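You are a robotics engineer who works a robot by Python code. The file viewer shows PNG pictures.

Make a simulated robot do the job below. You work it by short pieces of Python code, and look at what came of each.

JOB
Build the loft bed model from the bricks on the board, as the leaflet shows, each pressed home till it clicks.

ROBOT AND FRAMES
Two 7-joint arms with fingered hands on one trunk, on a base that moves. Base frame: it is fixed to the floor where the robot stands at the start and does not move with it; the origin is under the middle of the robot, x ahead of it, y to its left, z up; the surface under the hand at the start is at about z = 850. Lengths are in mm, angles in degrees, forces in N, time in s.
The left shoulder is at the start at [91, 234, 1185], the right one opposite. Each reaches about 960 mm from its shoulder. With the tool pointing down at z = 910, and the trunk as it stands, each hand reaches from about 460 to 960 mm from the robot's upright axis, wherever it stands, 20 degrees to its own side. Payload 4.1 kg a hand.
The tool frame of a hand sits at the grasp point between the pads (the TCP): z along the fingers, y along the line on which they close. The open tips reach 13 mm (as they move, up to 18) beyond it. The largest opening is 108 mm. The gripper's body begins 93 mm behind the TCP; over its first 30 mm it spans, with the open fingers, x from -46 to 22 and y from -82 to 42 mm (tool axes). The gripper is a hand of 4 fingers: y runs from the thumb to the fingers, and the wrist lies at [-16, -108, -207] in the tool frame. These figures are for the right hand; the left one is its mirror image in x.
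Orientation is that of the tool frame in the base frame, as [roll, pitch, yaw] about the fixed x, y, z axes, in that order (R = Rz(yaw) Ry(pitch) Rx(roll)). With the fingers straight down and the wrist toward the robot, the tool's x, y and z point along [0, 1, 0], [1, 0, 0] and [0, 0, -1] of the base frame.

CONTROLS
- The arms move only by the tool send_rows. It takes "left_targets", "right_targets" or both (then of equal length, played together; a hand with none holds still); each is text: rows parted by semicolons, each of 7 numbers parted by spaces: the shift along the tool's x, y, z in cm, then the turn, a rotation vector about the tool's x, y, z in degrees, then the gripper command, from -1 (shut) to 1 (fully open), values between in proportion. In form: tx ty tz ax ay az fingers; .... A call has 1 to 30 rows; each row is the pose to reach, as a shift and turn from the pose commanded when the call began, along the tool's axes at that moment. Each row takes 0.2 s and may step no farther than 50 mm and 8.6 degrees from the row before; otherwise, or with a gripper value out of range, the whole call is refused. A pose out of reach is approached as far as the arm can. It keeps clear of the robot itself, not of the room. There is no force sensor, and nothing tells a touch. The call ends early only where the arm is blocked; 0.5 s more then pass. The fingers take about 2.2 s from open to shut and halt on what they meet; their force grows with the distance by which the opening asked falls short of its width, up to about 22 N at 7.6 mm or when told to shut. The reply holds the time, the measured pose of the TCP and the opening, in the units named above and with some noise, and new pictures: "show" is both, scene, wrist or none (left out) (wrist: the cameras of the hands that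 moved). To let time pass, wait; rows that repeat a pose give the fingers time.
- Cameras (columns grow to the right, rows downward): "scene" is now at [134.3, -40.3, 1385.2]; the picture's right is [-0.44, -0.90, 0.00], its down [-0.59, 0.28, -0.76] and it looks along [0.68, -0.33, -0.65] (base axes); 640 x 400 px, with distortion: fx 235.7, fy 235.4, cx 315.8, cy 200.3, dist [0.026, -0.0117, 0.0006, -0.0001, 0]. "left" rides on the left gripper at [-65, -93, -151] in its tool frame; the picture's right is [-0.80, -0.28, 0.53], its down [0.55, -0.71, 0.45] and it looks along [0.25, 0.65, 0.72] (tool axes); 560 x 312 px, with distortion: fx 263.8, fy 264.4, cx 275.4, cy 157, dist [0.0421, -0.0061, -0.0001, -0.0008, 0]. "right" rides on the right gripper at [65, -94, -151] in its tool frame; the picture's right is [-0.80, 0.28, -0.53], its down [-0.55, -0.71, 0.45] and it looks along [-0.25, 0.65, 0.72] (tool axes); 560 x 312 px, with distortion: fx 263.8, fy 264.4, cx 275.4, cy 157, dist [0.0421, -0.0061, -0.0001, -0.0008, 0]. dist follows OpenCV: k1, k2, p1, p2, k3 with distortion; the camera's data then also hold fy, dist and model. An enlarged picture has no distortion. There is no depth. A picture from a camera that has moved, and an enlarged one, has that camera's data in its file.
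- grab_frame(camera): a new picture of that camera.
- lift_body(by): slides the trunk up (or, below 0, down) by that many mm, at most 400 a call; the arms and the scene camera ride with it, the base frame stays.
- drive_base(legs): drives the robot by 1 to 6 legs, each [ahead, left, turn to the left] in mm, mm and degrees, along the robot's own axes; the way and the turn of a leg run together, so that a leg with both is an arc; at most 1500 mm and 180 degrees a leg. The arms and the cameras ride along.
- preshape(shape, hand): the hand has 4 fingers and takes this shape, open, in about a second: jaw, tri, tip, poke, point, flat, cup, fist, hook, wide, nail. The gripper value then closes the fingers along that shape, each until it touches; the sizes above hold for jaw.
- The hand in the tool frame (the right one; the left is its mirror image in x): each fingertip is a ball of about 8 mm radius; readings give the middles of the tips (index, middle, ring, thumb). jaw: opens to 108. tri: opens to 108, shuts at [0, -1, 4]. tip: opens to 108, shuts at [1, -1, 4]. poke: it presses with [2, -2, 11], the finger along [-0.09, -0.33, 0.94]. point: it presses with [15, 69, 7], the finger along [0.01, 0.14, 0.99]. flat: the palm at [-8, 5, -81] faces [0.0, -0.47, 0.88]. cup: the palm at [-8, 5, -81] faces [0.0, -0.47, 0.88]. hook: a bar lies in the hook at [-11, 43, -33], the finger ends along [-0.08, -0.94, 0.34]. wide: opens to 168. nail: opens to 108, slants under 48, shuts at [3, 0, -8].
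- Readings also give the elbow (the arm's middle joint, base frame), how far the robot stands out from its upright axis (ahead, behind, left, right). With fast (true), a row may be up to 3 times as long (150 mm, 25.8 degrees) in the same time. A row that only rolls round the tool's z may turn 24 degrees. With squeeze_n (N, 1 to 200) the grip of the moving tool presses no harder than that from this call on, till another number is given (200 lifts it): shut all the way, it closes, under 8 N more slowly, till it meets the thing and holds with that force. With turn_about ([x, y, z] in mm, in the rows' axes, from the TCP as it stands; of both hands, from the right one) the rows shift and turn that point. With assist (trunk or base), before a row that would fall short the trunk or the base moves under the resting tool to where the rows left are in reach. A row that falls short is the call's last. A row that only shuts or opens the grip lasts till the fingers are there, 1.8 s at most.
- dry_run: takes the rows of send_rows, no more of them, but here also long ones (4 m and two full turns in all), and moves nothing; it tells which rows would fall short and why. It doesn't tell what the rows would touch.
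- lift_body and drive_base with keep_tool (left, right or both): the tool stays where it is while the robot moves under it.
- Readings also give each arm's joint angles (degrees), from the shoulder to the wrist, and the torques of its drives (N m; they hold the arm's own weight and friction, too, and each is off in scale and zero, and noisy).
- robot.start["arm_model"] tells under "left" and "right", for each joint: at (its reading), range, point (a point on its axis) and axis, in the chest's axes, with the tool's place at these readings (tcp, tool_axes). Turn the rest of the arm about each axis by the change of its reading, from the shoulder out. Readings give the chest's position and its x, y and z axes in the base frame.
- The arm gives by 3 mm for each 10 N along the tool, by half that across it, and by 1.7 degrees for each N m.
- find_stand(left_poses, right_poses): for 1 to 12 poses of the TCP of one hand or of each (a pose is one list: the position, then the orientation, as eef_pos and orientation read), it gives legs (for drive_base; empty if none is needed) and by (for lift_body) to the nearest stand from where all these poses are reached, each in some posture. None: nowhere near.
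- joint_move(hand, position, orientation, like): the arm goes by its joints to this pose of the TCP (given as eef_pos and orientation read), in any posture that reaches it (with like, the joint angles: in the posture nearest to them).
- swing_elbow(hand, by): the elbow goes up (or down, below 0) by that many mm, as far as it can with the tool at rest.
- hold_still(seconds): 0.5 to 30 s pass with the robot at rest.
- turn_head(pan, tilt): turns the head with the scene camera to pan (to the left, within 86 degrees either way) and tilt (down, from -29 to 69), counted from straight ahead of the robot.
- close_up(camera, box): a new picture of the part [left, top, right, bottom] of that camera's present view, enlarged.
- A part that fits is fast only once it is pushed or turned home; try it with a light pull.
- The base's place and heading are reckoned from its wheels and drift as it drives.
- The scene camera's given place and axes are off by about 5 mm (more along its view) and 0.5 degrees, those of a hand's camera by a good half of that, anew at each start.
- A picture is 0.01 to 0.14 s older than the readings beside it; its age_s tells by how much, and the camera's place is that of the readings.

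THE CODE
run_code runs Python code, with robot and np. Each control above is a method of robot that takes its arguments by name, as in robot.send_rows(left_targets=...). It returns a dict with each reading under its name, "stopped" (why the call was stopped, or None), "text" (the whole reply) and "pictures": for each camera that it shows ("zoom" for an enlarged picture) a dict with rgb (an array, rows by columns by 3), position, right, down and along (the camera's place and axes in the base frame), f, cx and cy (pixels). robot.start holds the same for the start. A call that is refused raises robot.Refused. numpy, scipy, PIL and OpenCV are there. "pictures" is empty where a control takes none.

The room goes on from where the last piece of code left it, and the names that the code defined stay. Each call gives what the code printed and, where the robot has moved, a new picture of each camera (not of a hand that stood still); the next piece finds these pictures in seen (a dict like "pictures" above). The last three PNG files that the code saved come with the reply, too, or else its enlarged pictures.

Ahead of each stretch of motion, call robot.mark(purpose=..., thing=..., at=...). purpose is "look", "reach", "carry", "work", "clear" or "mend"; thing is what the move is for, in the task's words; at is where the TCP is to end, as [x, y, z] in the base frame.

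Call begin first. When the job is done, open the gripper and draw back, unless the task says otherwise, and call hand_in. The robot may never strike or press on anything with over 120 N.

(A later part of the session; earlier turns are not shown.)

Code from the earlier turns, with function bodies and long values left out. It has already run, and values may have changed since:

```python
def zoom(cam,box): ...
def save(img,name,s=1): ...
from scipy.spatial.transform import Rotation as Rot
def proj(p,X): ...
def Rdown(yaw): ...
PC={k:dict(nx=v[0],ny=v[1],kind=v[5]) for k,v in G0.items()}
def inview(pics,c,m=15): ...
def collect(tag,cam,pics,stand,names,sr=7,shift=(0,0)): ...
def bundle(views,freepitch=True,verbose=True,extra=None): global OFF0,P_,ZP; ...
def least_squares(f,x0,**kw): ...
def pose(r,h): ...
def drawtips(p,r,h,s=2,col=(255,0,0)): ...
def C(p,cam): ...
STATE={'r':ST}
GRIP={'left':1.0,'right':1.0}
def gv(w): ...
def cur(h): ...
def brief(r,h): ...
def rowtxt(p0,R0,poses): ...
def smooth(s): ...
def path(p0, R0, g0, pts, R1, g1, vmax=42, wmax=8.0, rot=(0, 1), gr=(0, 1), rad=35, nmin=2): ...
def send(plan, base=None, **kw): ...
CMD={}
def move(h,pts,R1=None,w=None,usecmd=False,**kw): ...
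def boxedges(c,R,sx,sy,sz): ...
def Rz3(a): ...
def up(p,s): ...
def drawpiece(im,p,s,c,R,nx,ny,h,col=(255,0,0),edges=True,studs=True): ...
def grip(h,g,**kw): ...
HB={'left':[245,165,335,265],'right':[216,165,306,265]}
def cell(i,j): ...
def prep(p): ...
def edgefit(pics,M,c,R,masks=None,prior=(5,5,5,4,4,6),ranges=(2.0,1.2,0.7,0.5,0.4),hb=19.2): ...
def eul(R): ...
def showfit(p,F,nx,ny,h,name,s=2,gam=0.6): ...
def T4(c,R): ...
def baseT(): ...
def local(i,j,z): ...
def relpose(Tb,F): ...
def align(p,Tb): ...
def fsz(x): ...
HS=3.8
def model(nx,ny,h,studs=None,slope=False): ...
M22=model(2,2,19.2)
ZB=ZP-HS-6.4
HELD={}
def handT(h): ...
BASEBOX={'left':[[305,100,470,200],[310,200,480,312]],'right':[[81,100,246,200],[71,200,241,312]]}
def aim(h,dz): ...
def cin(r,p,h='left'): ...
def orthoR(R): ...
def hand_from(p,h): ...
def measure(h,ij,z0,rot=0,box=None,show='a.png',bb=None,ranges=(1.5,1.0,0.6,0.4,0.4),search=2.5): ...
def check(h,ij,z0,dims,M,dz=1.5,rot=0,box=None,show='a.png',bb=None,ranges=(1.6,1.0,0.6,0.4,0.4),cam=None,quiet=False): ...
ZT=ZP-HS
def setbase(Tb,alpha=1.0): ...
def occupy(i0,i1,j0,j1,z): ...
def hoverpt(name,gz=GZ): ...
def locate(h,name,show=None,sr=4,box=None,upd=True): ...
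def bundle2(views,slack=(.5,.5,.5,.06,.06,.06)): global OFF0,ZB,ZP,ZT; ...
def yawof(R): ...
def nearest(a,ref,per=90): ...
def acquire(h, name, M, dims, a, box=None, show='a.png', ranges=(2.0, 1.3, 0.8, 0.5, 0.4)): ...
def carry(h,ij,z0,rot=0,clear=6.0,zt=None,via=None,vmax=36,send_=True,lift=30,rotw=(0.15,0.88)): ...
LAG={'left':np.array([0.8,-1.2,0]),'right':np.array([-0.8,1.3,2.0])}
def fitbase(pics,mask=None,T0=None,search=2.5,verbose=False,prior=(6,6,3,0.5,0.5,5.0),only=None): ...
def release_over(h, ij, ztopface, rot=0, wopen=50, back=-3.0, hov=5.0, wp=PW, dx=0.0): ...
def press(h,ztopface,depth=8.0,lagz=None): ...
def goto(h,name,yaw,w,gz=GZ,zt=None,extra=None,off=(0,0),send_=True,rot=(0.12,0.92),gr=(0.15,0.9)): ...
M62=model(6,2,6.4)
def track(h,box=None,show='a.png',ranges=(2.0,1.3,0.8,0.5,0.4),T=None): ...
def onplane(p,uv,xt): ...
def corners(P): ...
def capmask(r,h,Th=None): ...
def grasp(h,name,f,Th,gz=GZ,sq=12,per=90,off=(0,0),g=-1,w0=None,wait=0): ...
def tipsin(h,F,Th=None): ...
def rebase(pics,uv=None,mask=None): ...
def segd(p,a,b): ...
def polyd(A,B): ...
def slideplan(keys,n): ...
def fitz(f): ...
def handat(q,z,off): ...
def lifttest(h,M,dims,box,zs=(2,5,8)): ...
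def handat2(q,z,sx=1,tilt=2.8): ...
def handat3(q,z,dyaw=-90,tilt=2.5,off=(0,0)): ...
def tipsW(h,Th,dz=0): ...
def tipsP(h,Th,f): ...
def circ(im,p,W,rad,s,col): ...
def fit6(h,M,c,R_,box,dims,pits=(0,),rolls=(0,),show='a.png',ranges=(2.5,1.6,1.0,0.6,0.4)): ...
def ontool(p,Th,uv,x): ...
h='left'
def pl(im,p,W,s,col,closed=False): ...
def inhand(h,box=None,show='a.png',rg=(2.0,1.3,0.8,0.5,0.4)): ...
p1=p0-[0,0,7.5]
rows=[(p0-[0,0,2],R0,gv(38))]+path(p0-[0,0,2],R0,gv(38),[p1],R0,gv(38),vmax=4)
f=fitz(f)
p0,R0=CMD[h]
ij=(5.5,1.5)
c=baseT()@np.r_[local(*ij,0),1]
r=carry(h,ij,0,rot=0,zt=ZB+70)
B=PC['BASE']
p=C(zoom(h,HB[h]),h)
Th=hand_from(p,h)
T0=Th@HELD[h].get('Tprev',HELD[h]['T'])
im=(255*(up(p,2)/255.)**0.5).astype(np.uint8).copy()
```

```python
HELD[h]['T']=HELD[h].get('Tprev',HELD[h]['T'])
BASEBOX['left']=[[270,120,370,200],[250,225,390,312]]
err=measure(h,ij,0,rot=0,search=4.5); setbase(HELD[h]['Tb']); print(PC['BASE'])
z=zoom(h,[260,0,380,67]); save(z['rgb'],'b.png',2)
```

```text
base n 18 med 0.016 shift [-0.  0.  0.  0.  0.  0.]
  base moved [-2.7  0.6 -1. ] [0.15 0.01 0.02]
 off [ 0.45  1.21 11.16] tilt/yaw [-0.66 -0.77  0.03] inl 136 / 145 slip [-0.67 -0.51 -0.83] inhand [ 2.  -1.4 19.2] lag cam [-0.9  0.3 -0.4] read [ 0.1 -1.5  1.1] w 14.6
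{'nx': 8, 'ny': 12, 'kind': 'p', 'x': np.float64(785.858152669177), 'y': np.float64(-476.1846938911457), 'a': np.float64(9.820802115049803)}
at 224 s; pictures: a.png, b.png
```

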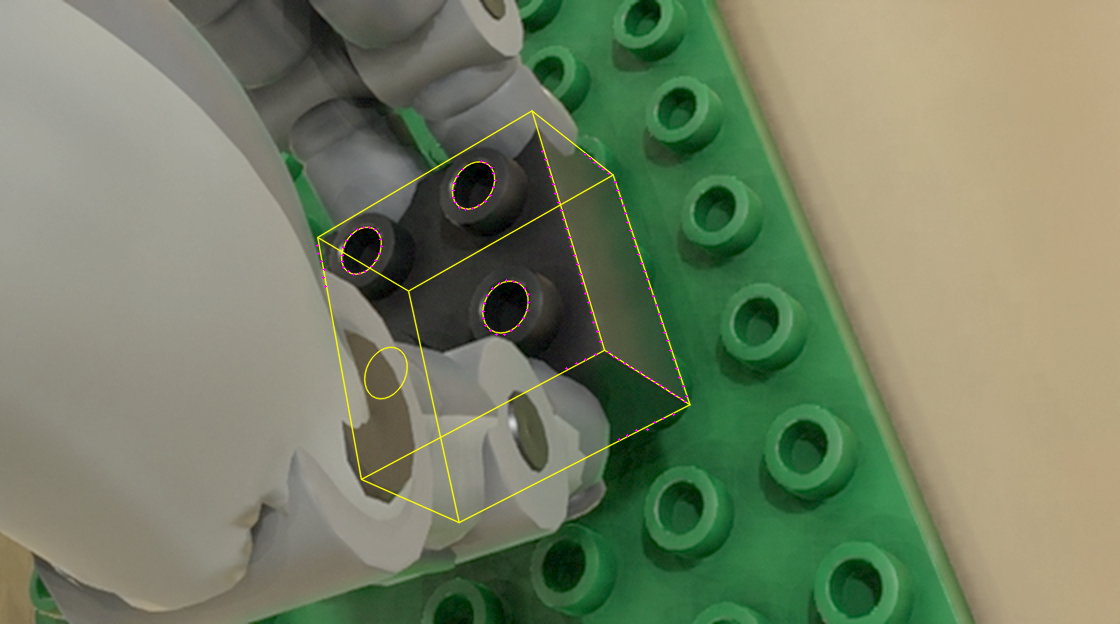

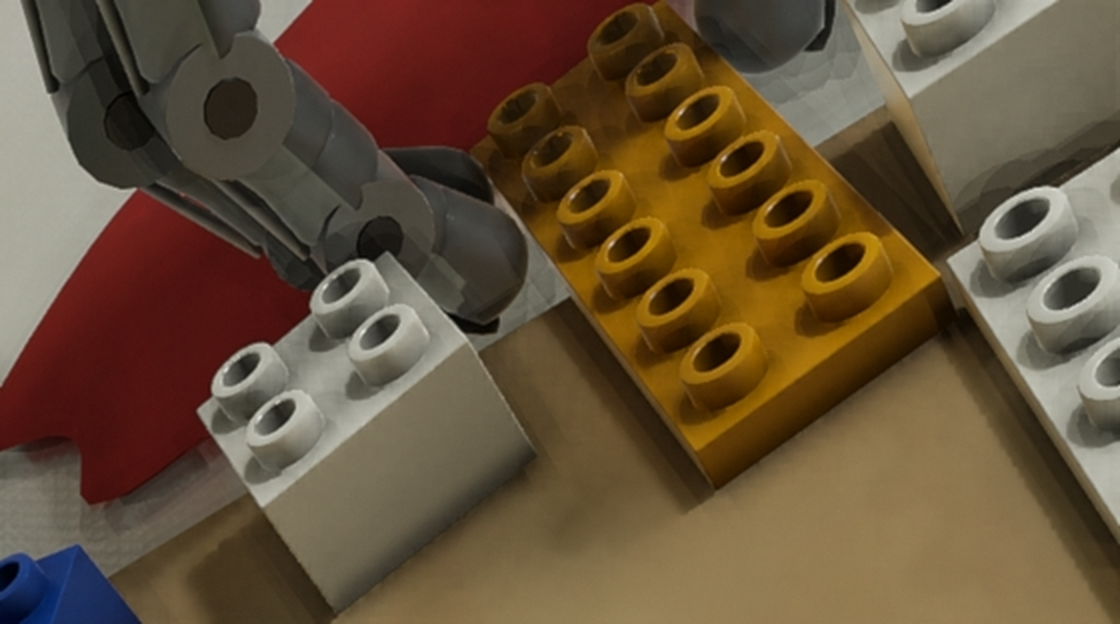

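```python
p1,R1=aim(h,HS+1.8)
r=send({h:path(*CMD[h],-1,[p1],R1,-1,vmax=4)},base={h:CMD[h]})
err=measure(h,ij,0,rot=0)
```

```text
left t 224.6 pos [753.7, -483.7, 892.6] ori [177.3, 0.1, 12.9] w 14.6 stopped None
 base n 18 med 0.017 shift [-0.  0.  0.  0.  0.  0.]
  base moved [-0.6 -0.3  0.5] [ 0.14 -0.01 -0.07]
 off [-0.22 -0.22  4.53] tilt/yaw [0.32 0.36 0.06] inl 134 / 138 slip [0.01 0.2  0.39] inhand [ 2.  -1.2 19.6] lag cam [-1.6 -0.1  0.4] read [ 0.4 -0.9  0.5] w 14.6
at 225 s; pictures: scene, left, a.png
```

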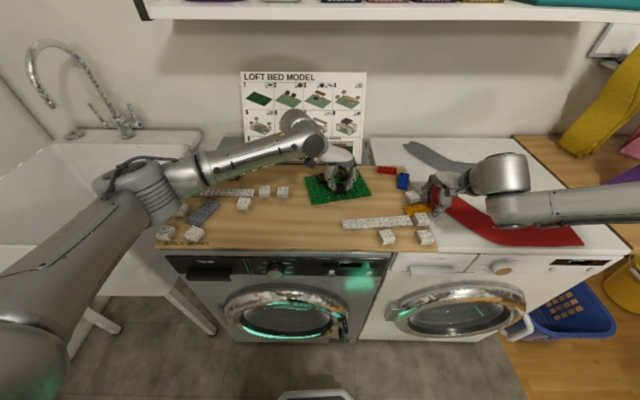

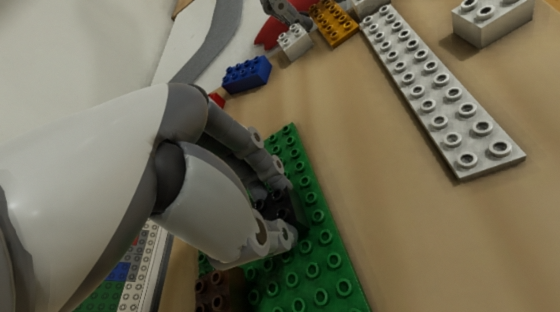

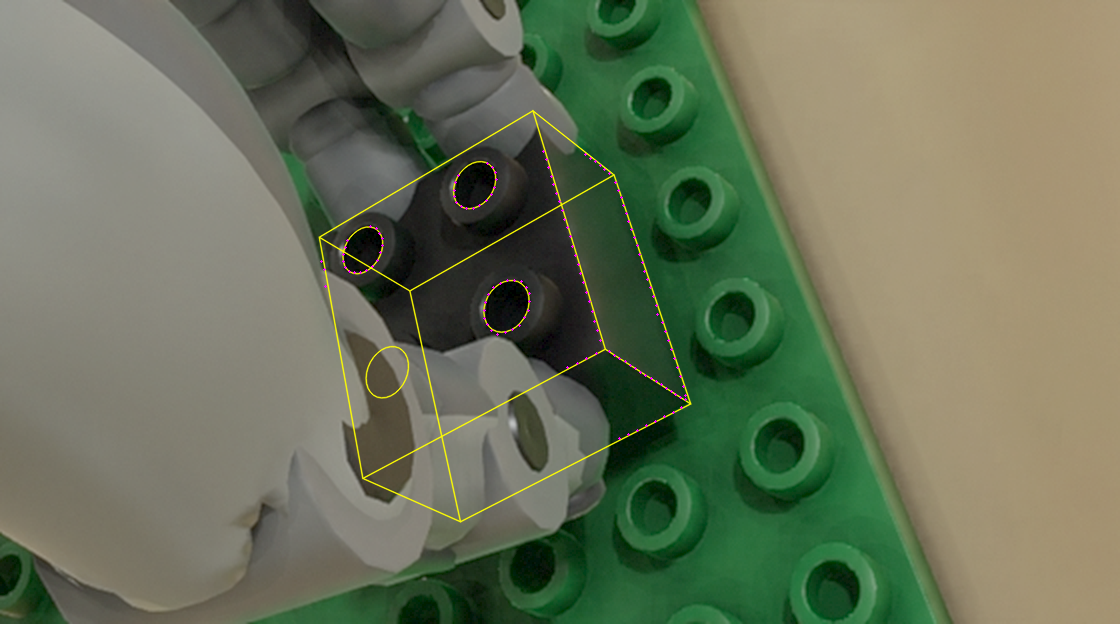

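```python
robot.mark(purpose='work',thing='black 2x2 brick',at=[754,-483,ZT+15])
p1,R1=aim(h,-4.5)
r=send({h:path(*CMD[h],-1,[p1],R1,-1,vmax=3)},base={h:CMD[h]}); print(r['left_fingertips'])
err=measure(h,ij,0,rot=0,ranges=(2.5,1.6,1.0,0.6,0.4))
```

```text
left t 226.2 pos [753.2, -483.9, 888.1] ori [177.3, -0.3, 12.9] w 14.6 stopped None
[[-8.9, 14.7, 4.8], [8.5, 16.1, 4.9], [27.4, -5.1, -71.1], [0.8, -19.6, 4.2]]
 base n 16 med 0.019 shift [ 0. -0. -0.  0. -0.  0.]
  base moved [ 1.6 -1.2 -0.2] [ 0.12 -0.07  0.19]
 off [ 0.58 -0.68  1.79] tilt/yaw [-0.9  -0.61 -0.16] inl 138 / 146 slip [ 0.35  0.72 -2.59] inhand [ 2.3 -0.5 17. ] lag cam [ 0.8 -1.3  3.3] read [-0.2 -1.4  5.1] w 14.6
at 226 s; pictures: scene, left, a.png
```

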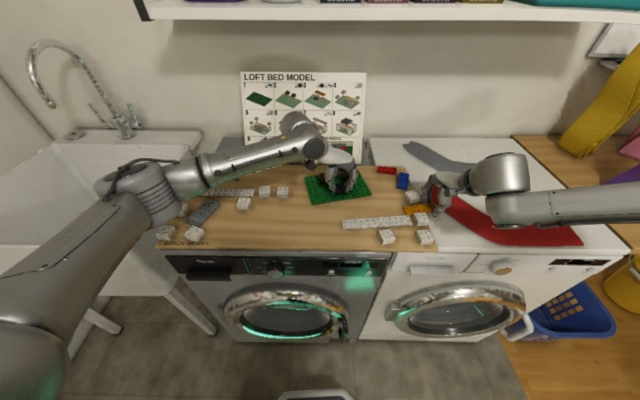

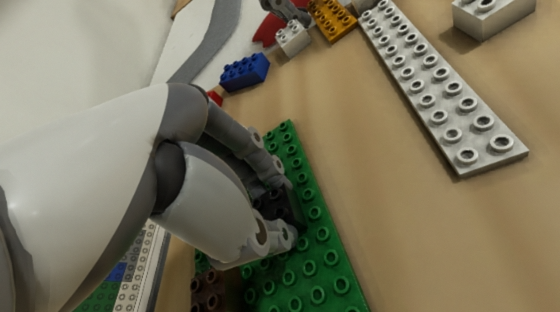

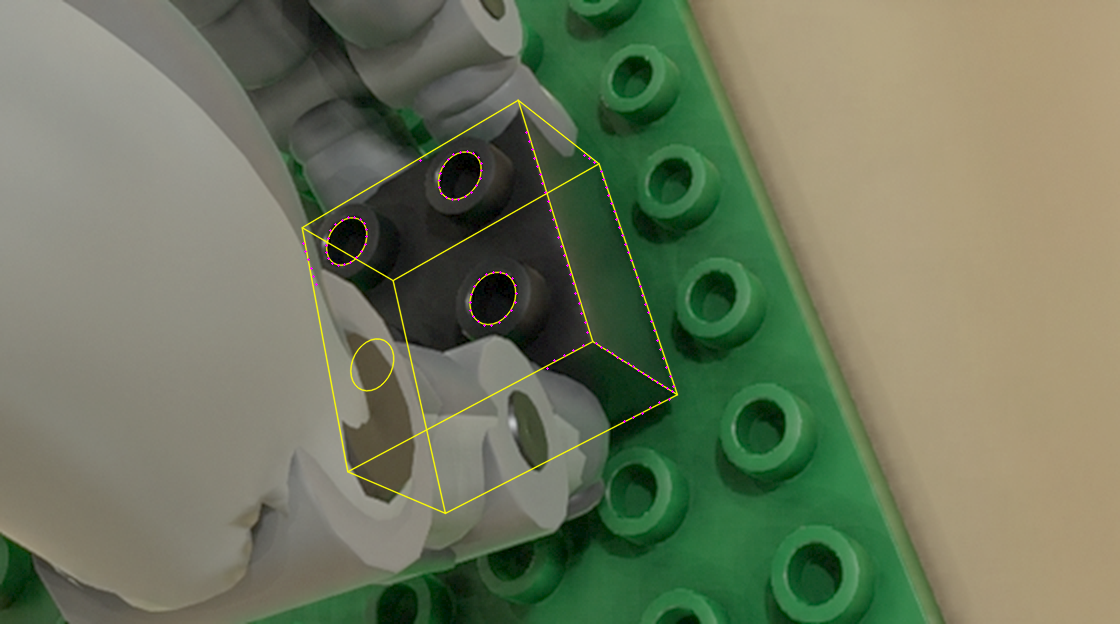

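```python
PW=6.0
robot.mark(purpose='work',thing='black 2x2 brick',at=[754,-483,ZT+29])
def release_press(h,ij,ztopface,rot=0,wopen=44,back=-2.0,hov=4.0,wp=6.0,dx=0.0,depth=7.0,Tb=None):
    # let go, rise, close the fingertips over the piece and press, in one flowing call
    p0,R0=CMD[h]; Tb=HELD[h]['Tb'] if Tb is None else Tb; lag=np.array(LAG[h],float)
    Rb=Rdown(eul(Tb[:3,:3])[2]+rot); c=Tb[:3,:3]@local(*ij,ztopface+2+HS+13.5+hov)+Tb[:3,3]; ph=c+Rb@[dx,back,0]-lag
    g=gv(wopen); pr=p0+[0,0,max(0,min(4,cur(h)[0][2]-p0[2]-lag[2]))]
    rows=[(pr,R0,GRIP[h]),(pr,R0,g)] if pr[2]>p0[2]+1 else [(pr,R0,g)]
    rows+=path(pr,R0,g,[np.r_[pr[:2],ph[2]-8],ph],Rb,g,vmax=14,rad=6,rot=(0.3,1))
    rows+=[(ph,Rb,gv(wp))]
    pd=np.r_[ph[:2],Tb[2,3]+ztopface+HS+12.0-depth-lag[2]]
    rows+=path(ph,Rb,gv(wp),[pd],Rb,gv(wp),vmax=6)
    r=send({h:rows},base={h:CMD[h]},squeeze_n=10); print(r[h+'_fingertips'],'force ~',round((r[h+'_eef_pos'][2]-pd[2]-lag[2])/0.3)); return r
LAG['left']=np.array([-0.6,-0.7,0.4])
r=release_press(h,ij,19.2,rot=-90,depth=6.0)
err,Tb=check(h,ij,0,(2,2,19.2),M22,dz=0.5,box=[[245,165,345,280]])
```

```text
left t 231.2 pos [755.8, -484.5, 902.7] ori [179.4, -0.2, 9.8] w 6.4 stopped None
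[[-9.5, 10.1, 3.4], [9.1, 10.7, 3.6], [27.0, -8.5, -59.9], [-0.5, -11.9, 2.9]] force ~ 20
 base n 21 med 0.02 shift [-0.  0.  0.  0.  0. -0.]
  base moved [-0.3 -1.3 -0.4] [0.04 0.1  0.94]
 seat [0.09 0.04 0.32] tilt/yaw [-0.21  1.93  0.1 ] inl 126 / 146 sd z 0.16 lag [-1.9 -4.2  5.7] read [-0.4 -4.1  6.5]
at 231 s; pictures: scene, left, a.png
```

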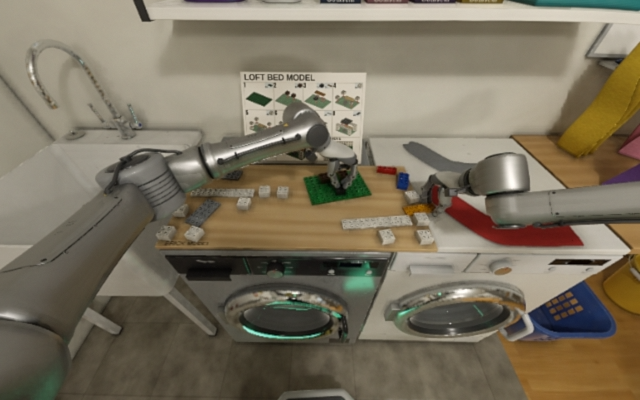

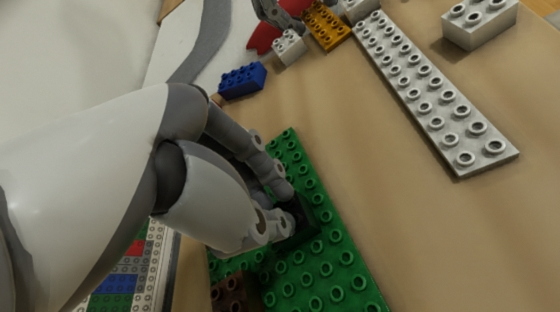

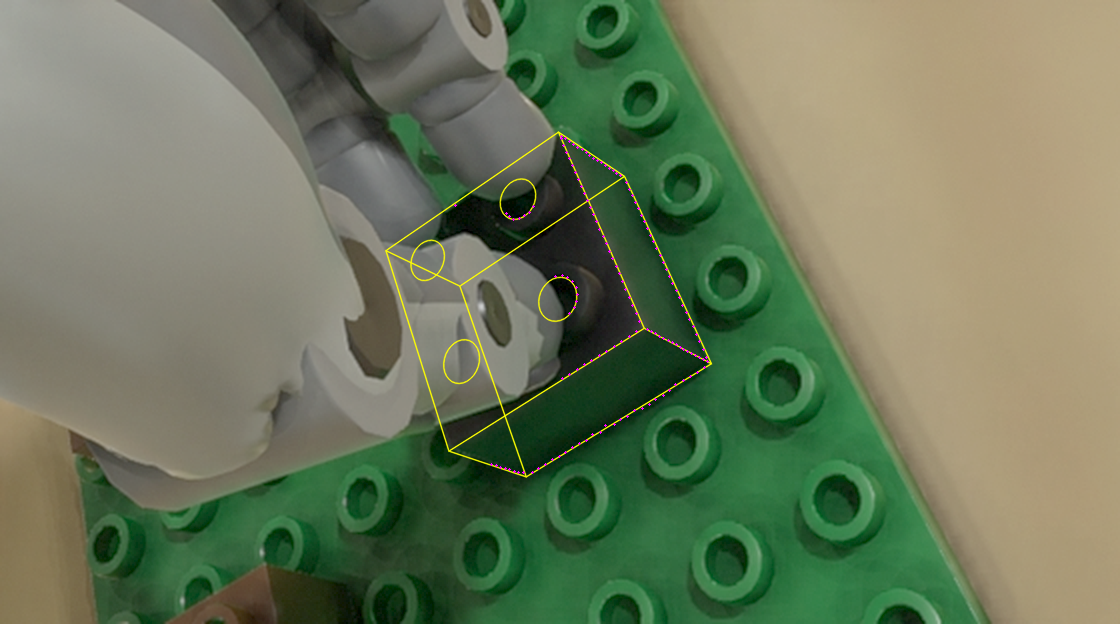

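```python
robot.mark(purpose='clear',thing='black 2x2 brick',at=[755,-478,ZT+60])
p0,R0=CMD[h]
r=send({h:path(p0,R0,GRIP[h],[p0+[0,0,14],p0+[8,12,34]],R0,gv(42),vmax=14,gr=(0.4,1),rad=6)},base={h:CMD[h]})
setbase(Tb)
err,Tb=check(h,ij,0,(2,2,19.2),M22,dz=0.3,box=[[275,175,365,265]],bb=[[270,120,400,220],[270,225,410,312]]); setbase(Tb)
sf=C(robot.grab_frame(camera='scene')['pictures']['scene'],'scene'); uv=proj(sf,Tb[:3,:3]@local(*ij,10)+Tb[:3,3])[0]
sp=C(zoom('scene',[int(uv[0]-16),int(uv[1]-12),int(uv[0]+16),int(uv[1]+8)]),'scene'); save((255*(sp['rgb']/255.)**0.55).astype(np.uint8),'b.png',2)
```

```text
left t 232.5 pos [764.7, -469.0, 931.8] ori [179.8, 0.0, 10.0] w 32.7 stopped None
 base n 30 med 0.015 shift [ 0. -0. -0. -0.  0. -0.]
  base moved [ 0.6  1.6 -0.1] [-0.11  0.03 -0.  ]
 seat [ 0.09  0.05 -0.19] tilt/yaw [0.44 1.8  0.03] inl 269 / 283 sd z 0.11 lag [-0.7  0.9  1. ] read [ 0.5 -0.6  1.6]
at 233 s; pictures: scene, left, a.png, b.png
```

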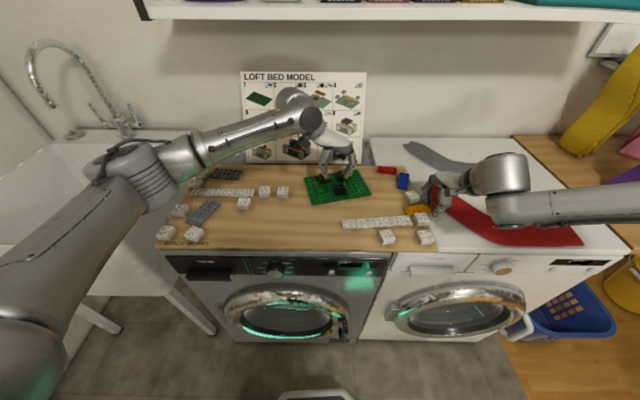

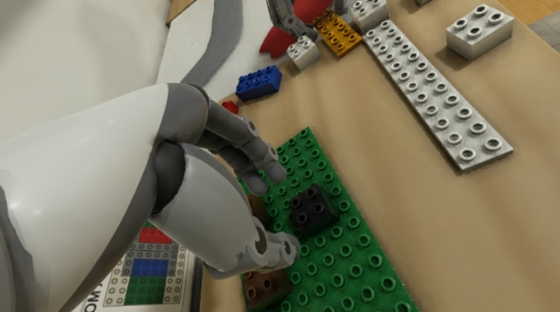

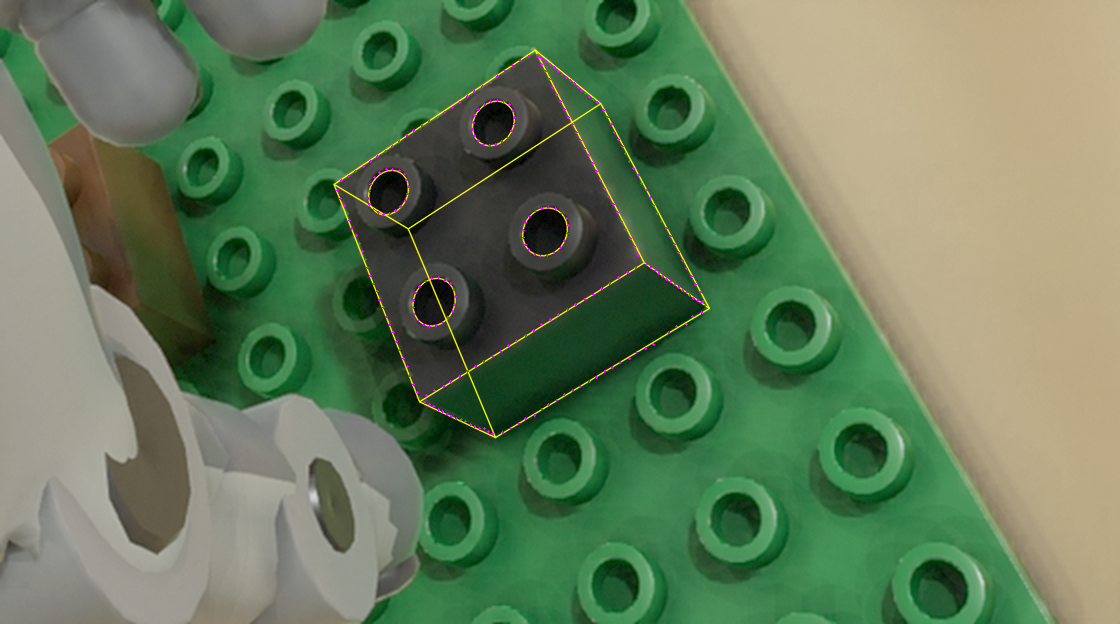

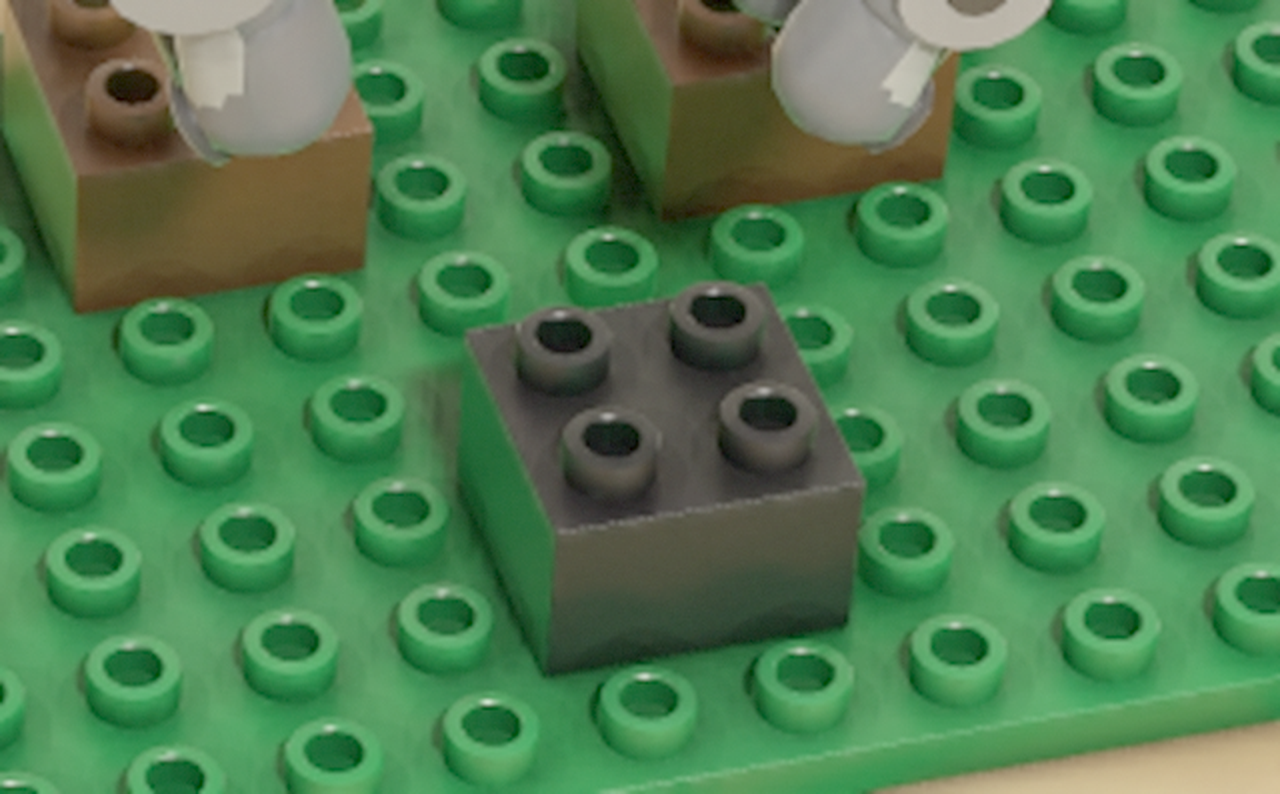

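```python
occupy(5,6,1,2,19.2)
def seatfit(ps,Tb,ij,z0,dims,M,rot=0,mk=None,prior=(1,1,3,3,3,1),dz=0.0,rg=(1.0,0.6,0.4,0.4)):
    T0=Tb@T4(local(*ij,z0+dz),Rz3(rot))
    F=edgefit(ps,M,T0[:3,3],T0[:3,:3],[mk]*len(ps) if mk else None,ranges=rg,hb=0,prior=prior)
    E=np.linalg.inv(Tb@T4(local(*ij,z0),np.eye(3)))@T4(F['c'],F['R']); err=np.r_[E[:3,3],eul(E[:3,:3]@Rz3(-rot))]
    print(' seat',ij,err[:3].round(2),'tilt/yaw',err[3:].round(2),'inl',F['inl'],'/',F['n'],'sd',F['sd'].round(2)); return F
sp=C(zoom('scene',[322,176,358,200]),'scene'); Ts=fitbase([sp],None,search=4.5,verbose=True)
F=seatfit([sp],Ts,(5.5,1.5),0,(2,2,19.2),M22,prior=(0.06,0.06,3,2,2,0.15)); showfit(sp,F,2,2,19.2,'a.png')
ps=[C(zoom(h,b),h) for b in ([275,175,365,265],[270,120,400,220],[270,225,410,312])]
mk=capmask(STATE['r'],h,hand_from(ps[0],h)); Tl=fitbase(ps,mk,verbose=True)
F=seatfit(ps[:1],Tl,(5.5,1.5),0,(2,2,19.2),M22,mk=mk)
# joint fit in base coordinates with both cameras
def rebased(p,Tfrom,Tto):
    D=Tto@np.linalg.inv(Tfrom); q=dict(p); q['position']=(D@np.r_[p['position'],1])[:3]
    for k in('right','down','along'): q[k]=D[:3,:3]@p[k]
    return q
F=seatfit([ps[0],rebased(sp,Ts,Tl)],Tl,(5.5,1.5),0,(2,2,19.2),M22,mk=None)
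```

```text
base n 40 med 0.025 shift [-0.  0.  0.  0.  0.  0.]
  base moved [ 1.1 -0.8  0.6] [ 0.01 -0.01  0.04]
 seat (5.5, 1.5) [-0.    0.    0.29] tilt/yaw [-0.32  1.85 -0.08] inl 249 / 284 sd [0.06 0.03 0.07 0.1  0.13 0.08]
 base n 34 med 0.025 shift [ 0. -0. -0. -0.  0. -0.]
  base moved [ 0.  -0.  -0.3] [-0.14  0.13 -0.01]
 seat (5.5, 1.5) [ 0.11  0.18 -0.02] tilt/yaw [0.63 1.48 0.11] inl 258 / 284 sd [0.07 0.1  0.18 0.14 0.12 0.08]
 seat (5.5, 1.5) [0.   0.15 0.36] tilt/yaw [ 0.06  1.57 -0.02] inl 499 / 564 sd [0.03 0.03 0.04 0.09 0.09 0.06]
at 233 s; pictures: a.png
```

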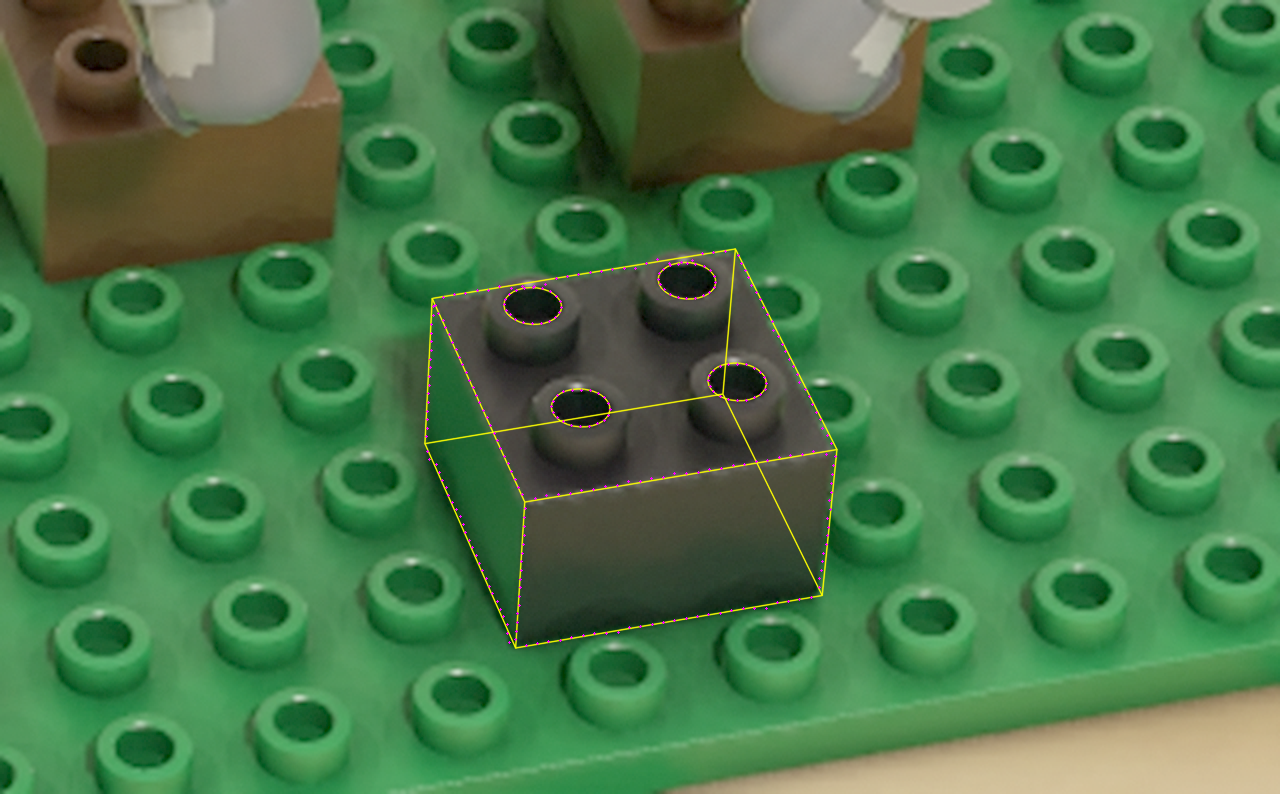

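```python
robot.mark(purpose='work',thing='black 2x2 brick',at=[751,-481,ZT+27])
def press_at(h,pt,yaw,depth=9.0,hov=4.0,wp=6.0,back=-3.0,via=None,Tb=None,up=0):
    # pt: point on the stud tops (base frame); fingertips nearly closed
    p0,R0=CMD[h]; lag=np.array(LAG[h],float); Rb=Rdown(yaw); ph=np.array(pt)+Rb@[0,back,0]+[0,0,15.5+hov]-lag
    rows=path(p0,R0,GRIP[h],(via or [])+[ph],Rb,gv(wp),vmax=14,rad=6,gr=(0,0.8))
    if abs(GRIP[h]-gv(wp))>0.01: rows+=[(ph,Rb,gv(wp)),(ph,Rb,gv(wp))]
    pd=np.r_[ph[:2],pt[2]+12.0-depth-lag[2]]
    rows+=path(ph,Rb,gv(wp),[pd],Rb,gv(wp),vmax=6)
    r=send({h:rows},base={h:CMD[h]},squeeze_n=10); print(r[h+'_fingertips'],'force ~',round((r[h+'_eef_pos'][2]-pd[2]-lag[2])/0.3)); return r
Tb=Tl; pt=Tb[:3,:3]@(local(5.5,1.5,19.2+HS)+[-3.5,0,0])+Tb[:3,3]; pt[2]=ZT+19.2+HS
r=press_at(h,pt,PC['BASE']['a']-90,depth=9.5,back=-4.0)
sp=C(zoom('scene',[322,176,358,200]),'scene'); Ts=fitbase([sp],capmask(r,h),search=4.5,verbose=True)
F=seatfit([sp],Ts,(5.5,1.5),0,(2,2,19.2),M22,prior=(0.06,0.06,3,2,2,0.15),mk=capmask(r,h)); showfit(sp,F,2,2,19.2,'b.png')
err,Tb=check(h,ij,0,(2,2,19.2),M22,dz=0.2,box=[[245,165,345,280]])
```

```text
left t 234.4 pos [749.9, -481.4, 901.1] ori [179.4, -0.1, 10.5] w 5.8 stopped None
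[[-9.1, 10.7, 4.7], [8.9, 8.9, 3.1], [27.0, -8.5, -59.9], [0.1, -12.1, 3.9]] force ~ 26
 base n 24 med 0.025 shift [-0.  0.  0.  0. -0.  0.]
  base moved [ 0.9 -0.8  0.8] [ 0.07 -0.04  0.1 ]
 seat (5.5, 1.5) [0.01 0.02 0.09] tilt/yaw [-0.45  0.5  -0.14] inl 104 / 117 sd [0.06 0.04 0.1  0.17 0.2  0.1 ]
 base n 22 med 0.018 shift [-0.  0.  0.  0.  0.  0.]
  base moved [ 0.6 -1.4 -0.3] [0.11 0.03 0.02]
 seat [0.07 0.04 0.28] tilt/yaw [-0.74  0.35  0.03] inl 86 / 90 sd z 0.17 lag [-0.8 -3.8  7.9] read [-1.3 -3.5  8.2]
at 235 s; pictures: scene, left, b.png, a.png
```

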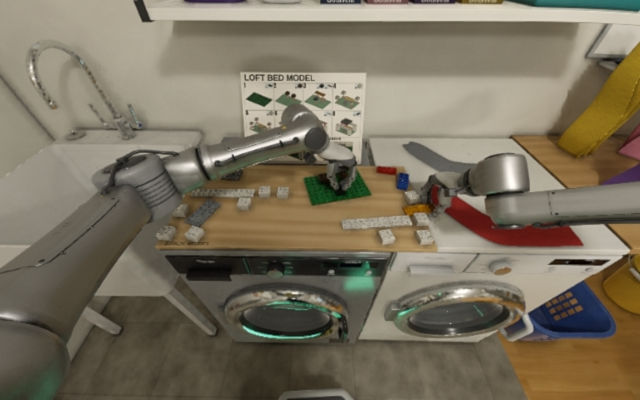

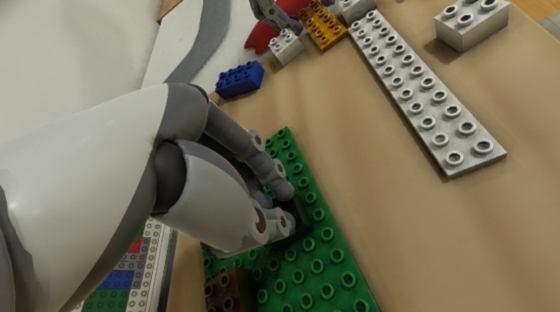

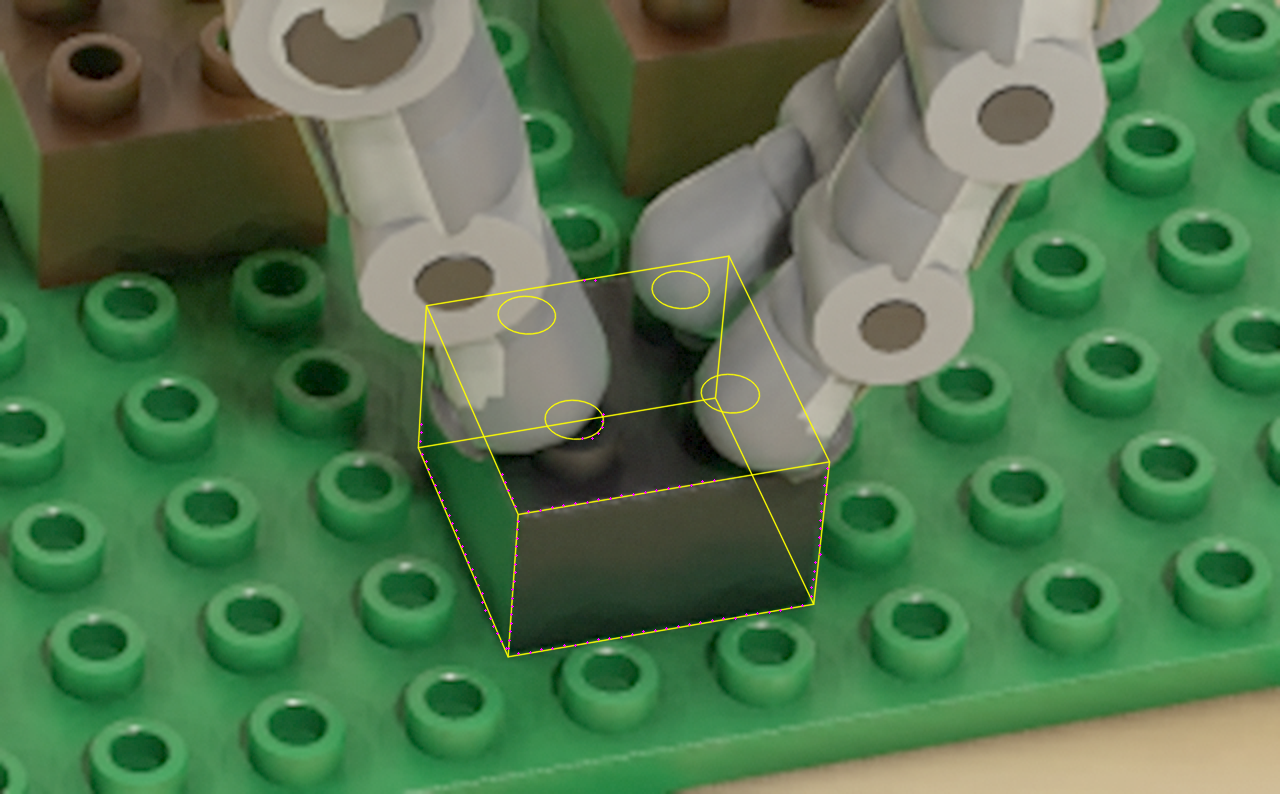

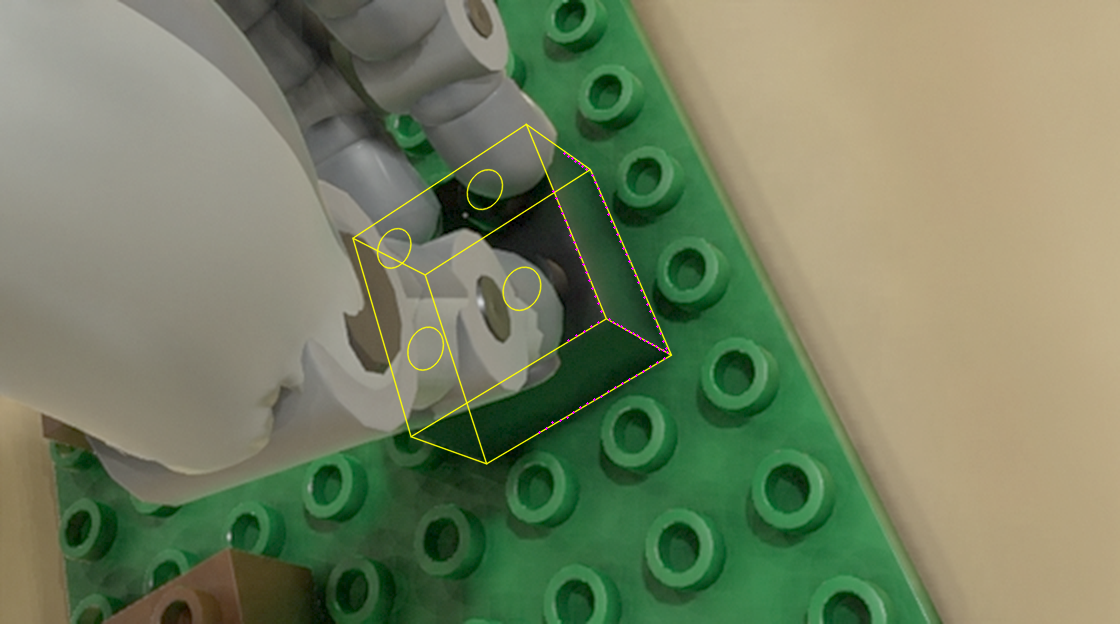

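```python
robot.mark(purpose='clear',thing='black 2x2 brick',at=[760,-465,ZT+66])
p0,R0=CMD[h]
r=send({h:path(p0,R0,GRIP[h],[p0+[0,0,16],p0+[12,16,42]],R0,gv(42),vmax=16,gr=(0.35,0.9),rad=6)},base={h:CMD[h]})
sp=C(zoom('scene',[322,172,358,198]),'scene'); Ts=fitbase([sp],capmask(r,h),search=4.5,verbose=True)
F=seatfit([sp],Ts,(5.5,1.5),0,(2,2,19.2),M22,prior=(0.06,0.06,3,2,2,0.15),mk=capmask(r,h)); showfit(sp,F,2,2,19.2,'b.png')
err,Tb=check(h,ij,0,(2,2,19.2),M22,dz=0.1,box=[[275,175,365,265]],bb=[[270,120,400,220],[270,225,410,312]]); setbase(Tb)
```

```text
left t 236.0 pos [762.2, -463.0, 935.2] ori [179.9, 0.0, 10.5] w 34.4 stopped None
 base n 42 med 0.024 shift [-0.  0.  0. -0. -0.  0.]
  base moved [2.3 0.6 0. ] [-0.02 -0.05 -0.1 ]
 seat (5.5, 1.5) [0.02 0.04 0.07] tilt/yaw [-0.21  0.35 -0.15] inl 258 / 280 sd [0.06 0.03 0.07 0.1  0.12 0.07]
 base n 39 med 0.02 shift [ 0. -0. -0. -0.  0. -0.]
  base moved [ 0.5 -0.4 -0.1] [-0.03 -0.01 -0.07]
 seat [ 0.1   0.03 -0.28] tilt/yaw [ 0.15  0.25 -0.02] inl 262 / 282 sd z 0.11 lag [-1.5 -1.6  0.5] read [-1.  -1.1  0.3]
at 236 s; pictures: scene, left, b.png, a.png
```

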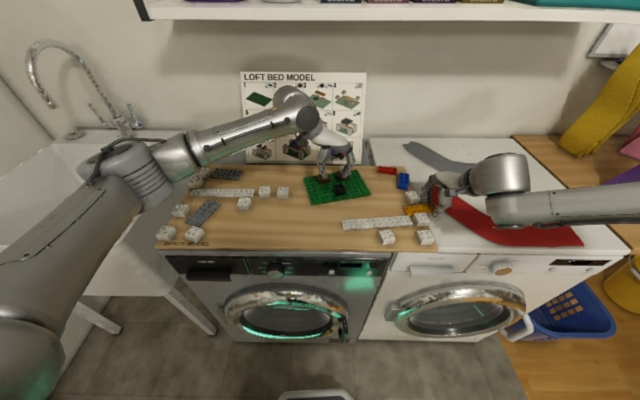

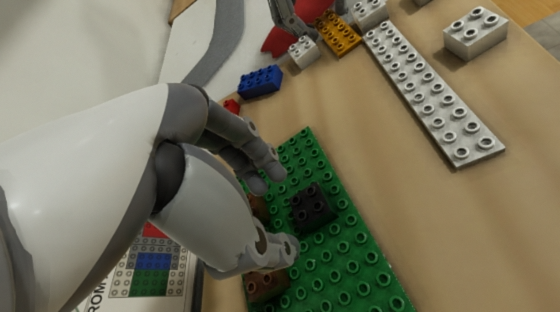

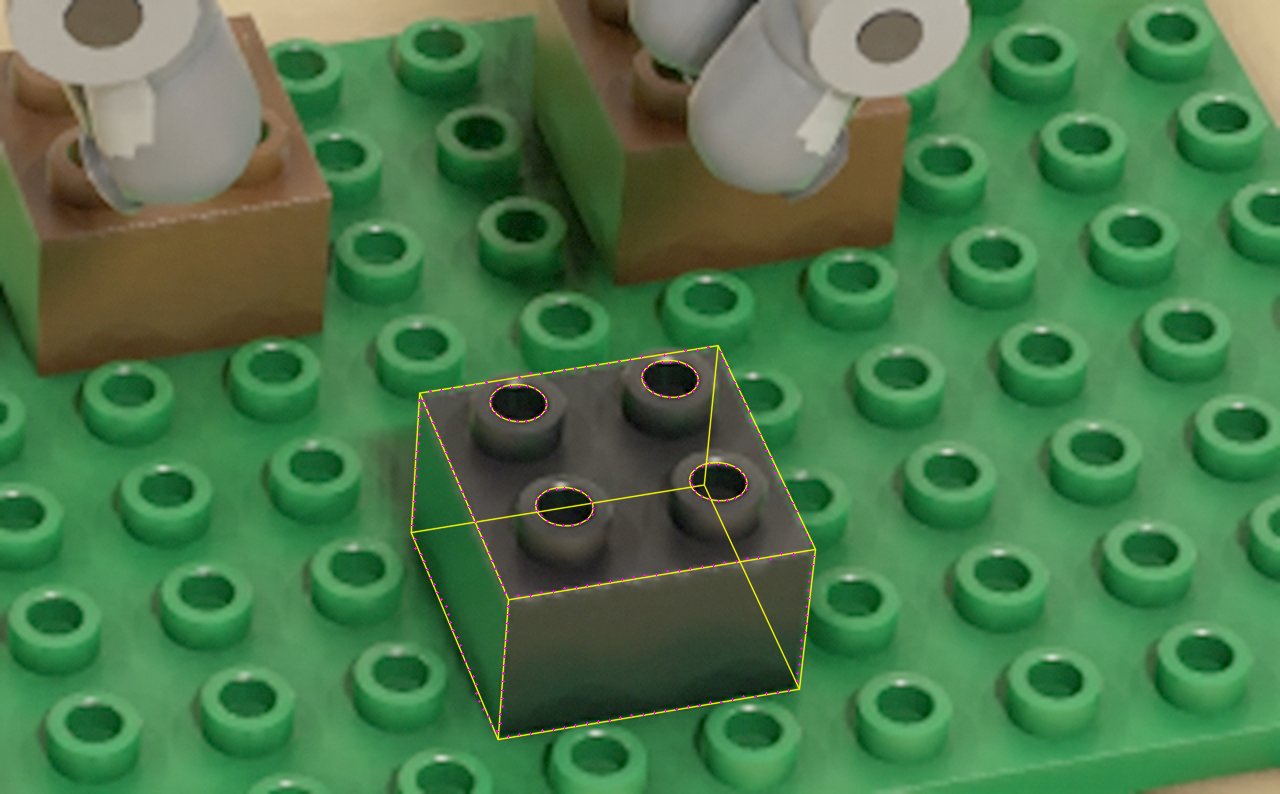

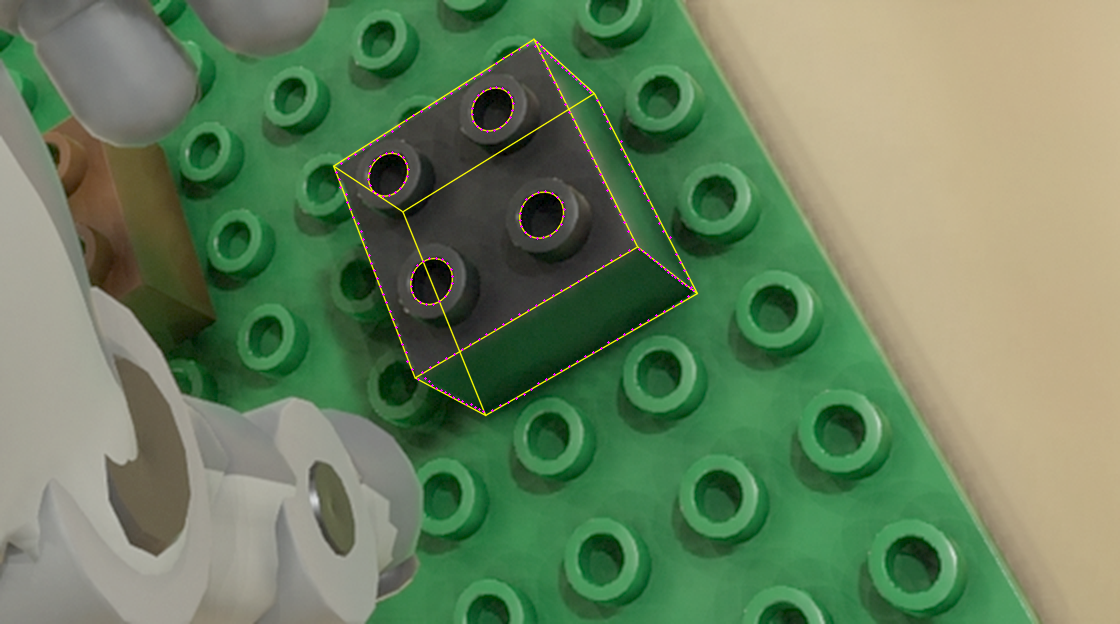

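```python
robot.mark(purpose='look',thing='orange 2x6 plate',at=list(CMD['left'][0]))
pL,RL=CMD['left']; RL1=RL@Rot.from_euler('x',-8,degrees=True).as_matrix()
h='right'; p0,R0=CMD[h]
rowsR=[(p0,R0,gv(38)),(p0-[0,0,3],R0,gv(38)),(p0-[0,0,5.5],R0,gv(38))]
rowsL=path(pL,RL,GRIP['left'],[pL+[0,0,8]],RL1,GRIP['left'],nmin=3)[:3]
r=send({'left':rowsL,'right':rowsR},base={k:CMD[k] for k in CMD},squeeze_n=4); print(r['right_fingertips'])
F,Th=fit6(h,M62,[676.5,-708,ZB-1],Rz3(97.4),[[150,120,330,290]],(6,2,6.4))
q=C(robot.grab_frame(camera='left')['pictures']['left'],'left'); uv=proj(q,np.array([679,-738,868.]))[0]; print(uv)
SB=[int(uv[0]-40),int(uv[1]-24),int(uv[0]+40),int(uv[1]+21)]; z=zoom('left',SB); save((255*(z['rgb']/255.)**0.7).astype(np.uint8),'b.png',2)
```

```text
left t 237.5 pos [763.1, -462.7, 943.0] ori [171.9, 0.1, 11.1] w 39.0 stopped None
right t 237.5 pos [678.3, -738.0, 865.4] ori [179.4, -0.4, 95.2] w 36.5 stopped None
[[8.7, 27.0, 3.7], [-9.3, 27.9, 5.1], [-26.9, -7.8, -60.0], [-2.6, -26.1, 2.8]]
 pose [ 675.1 -710.4   -1.9] [ 0.9  0.6 97.9] 403 / 470 lag [-1.   0.9  1.6]
 tips [[-21.1, -27.0, 2.4], [-39.1, -27.1, 0.8], [-29.9, 26.6, 1.6]]
[342.66  47.8 ]
at 238 s; pictures: scene, right, left, a.png, b.png
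```

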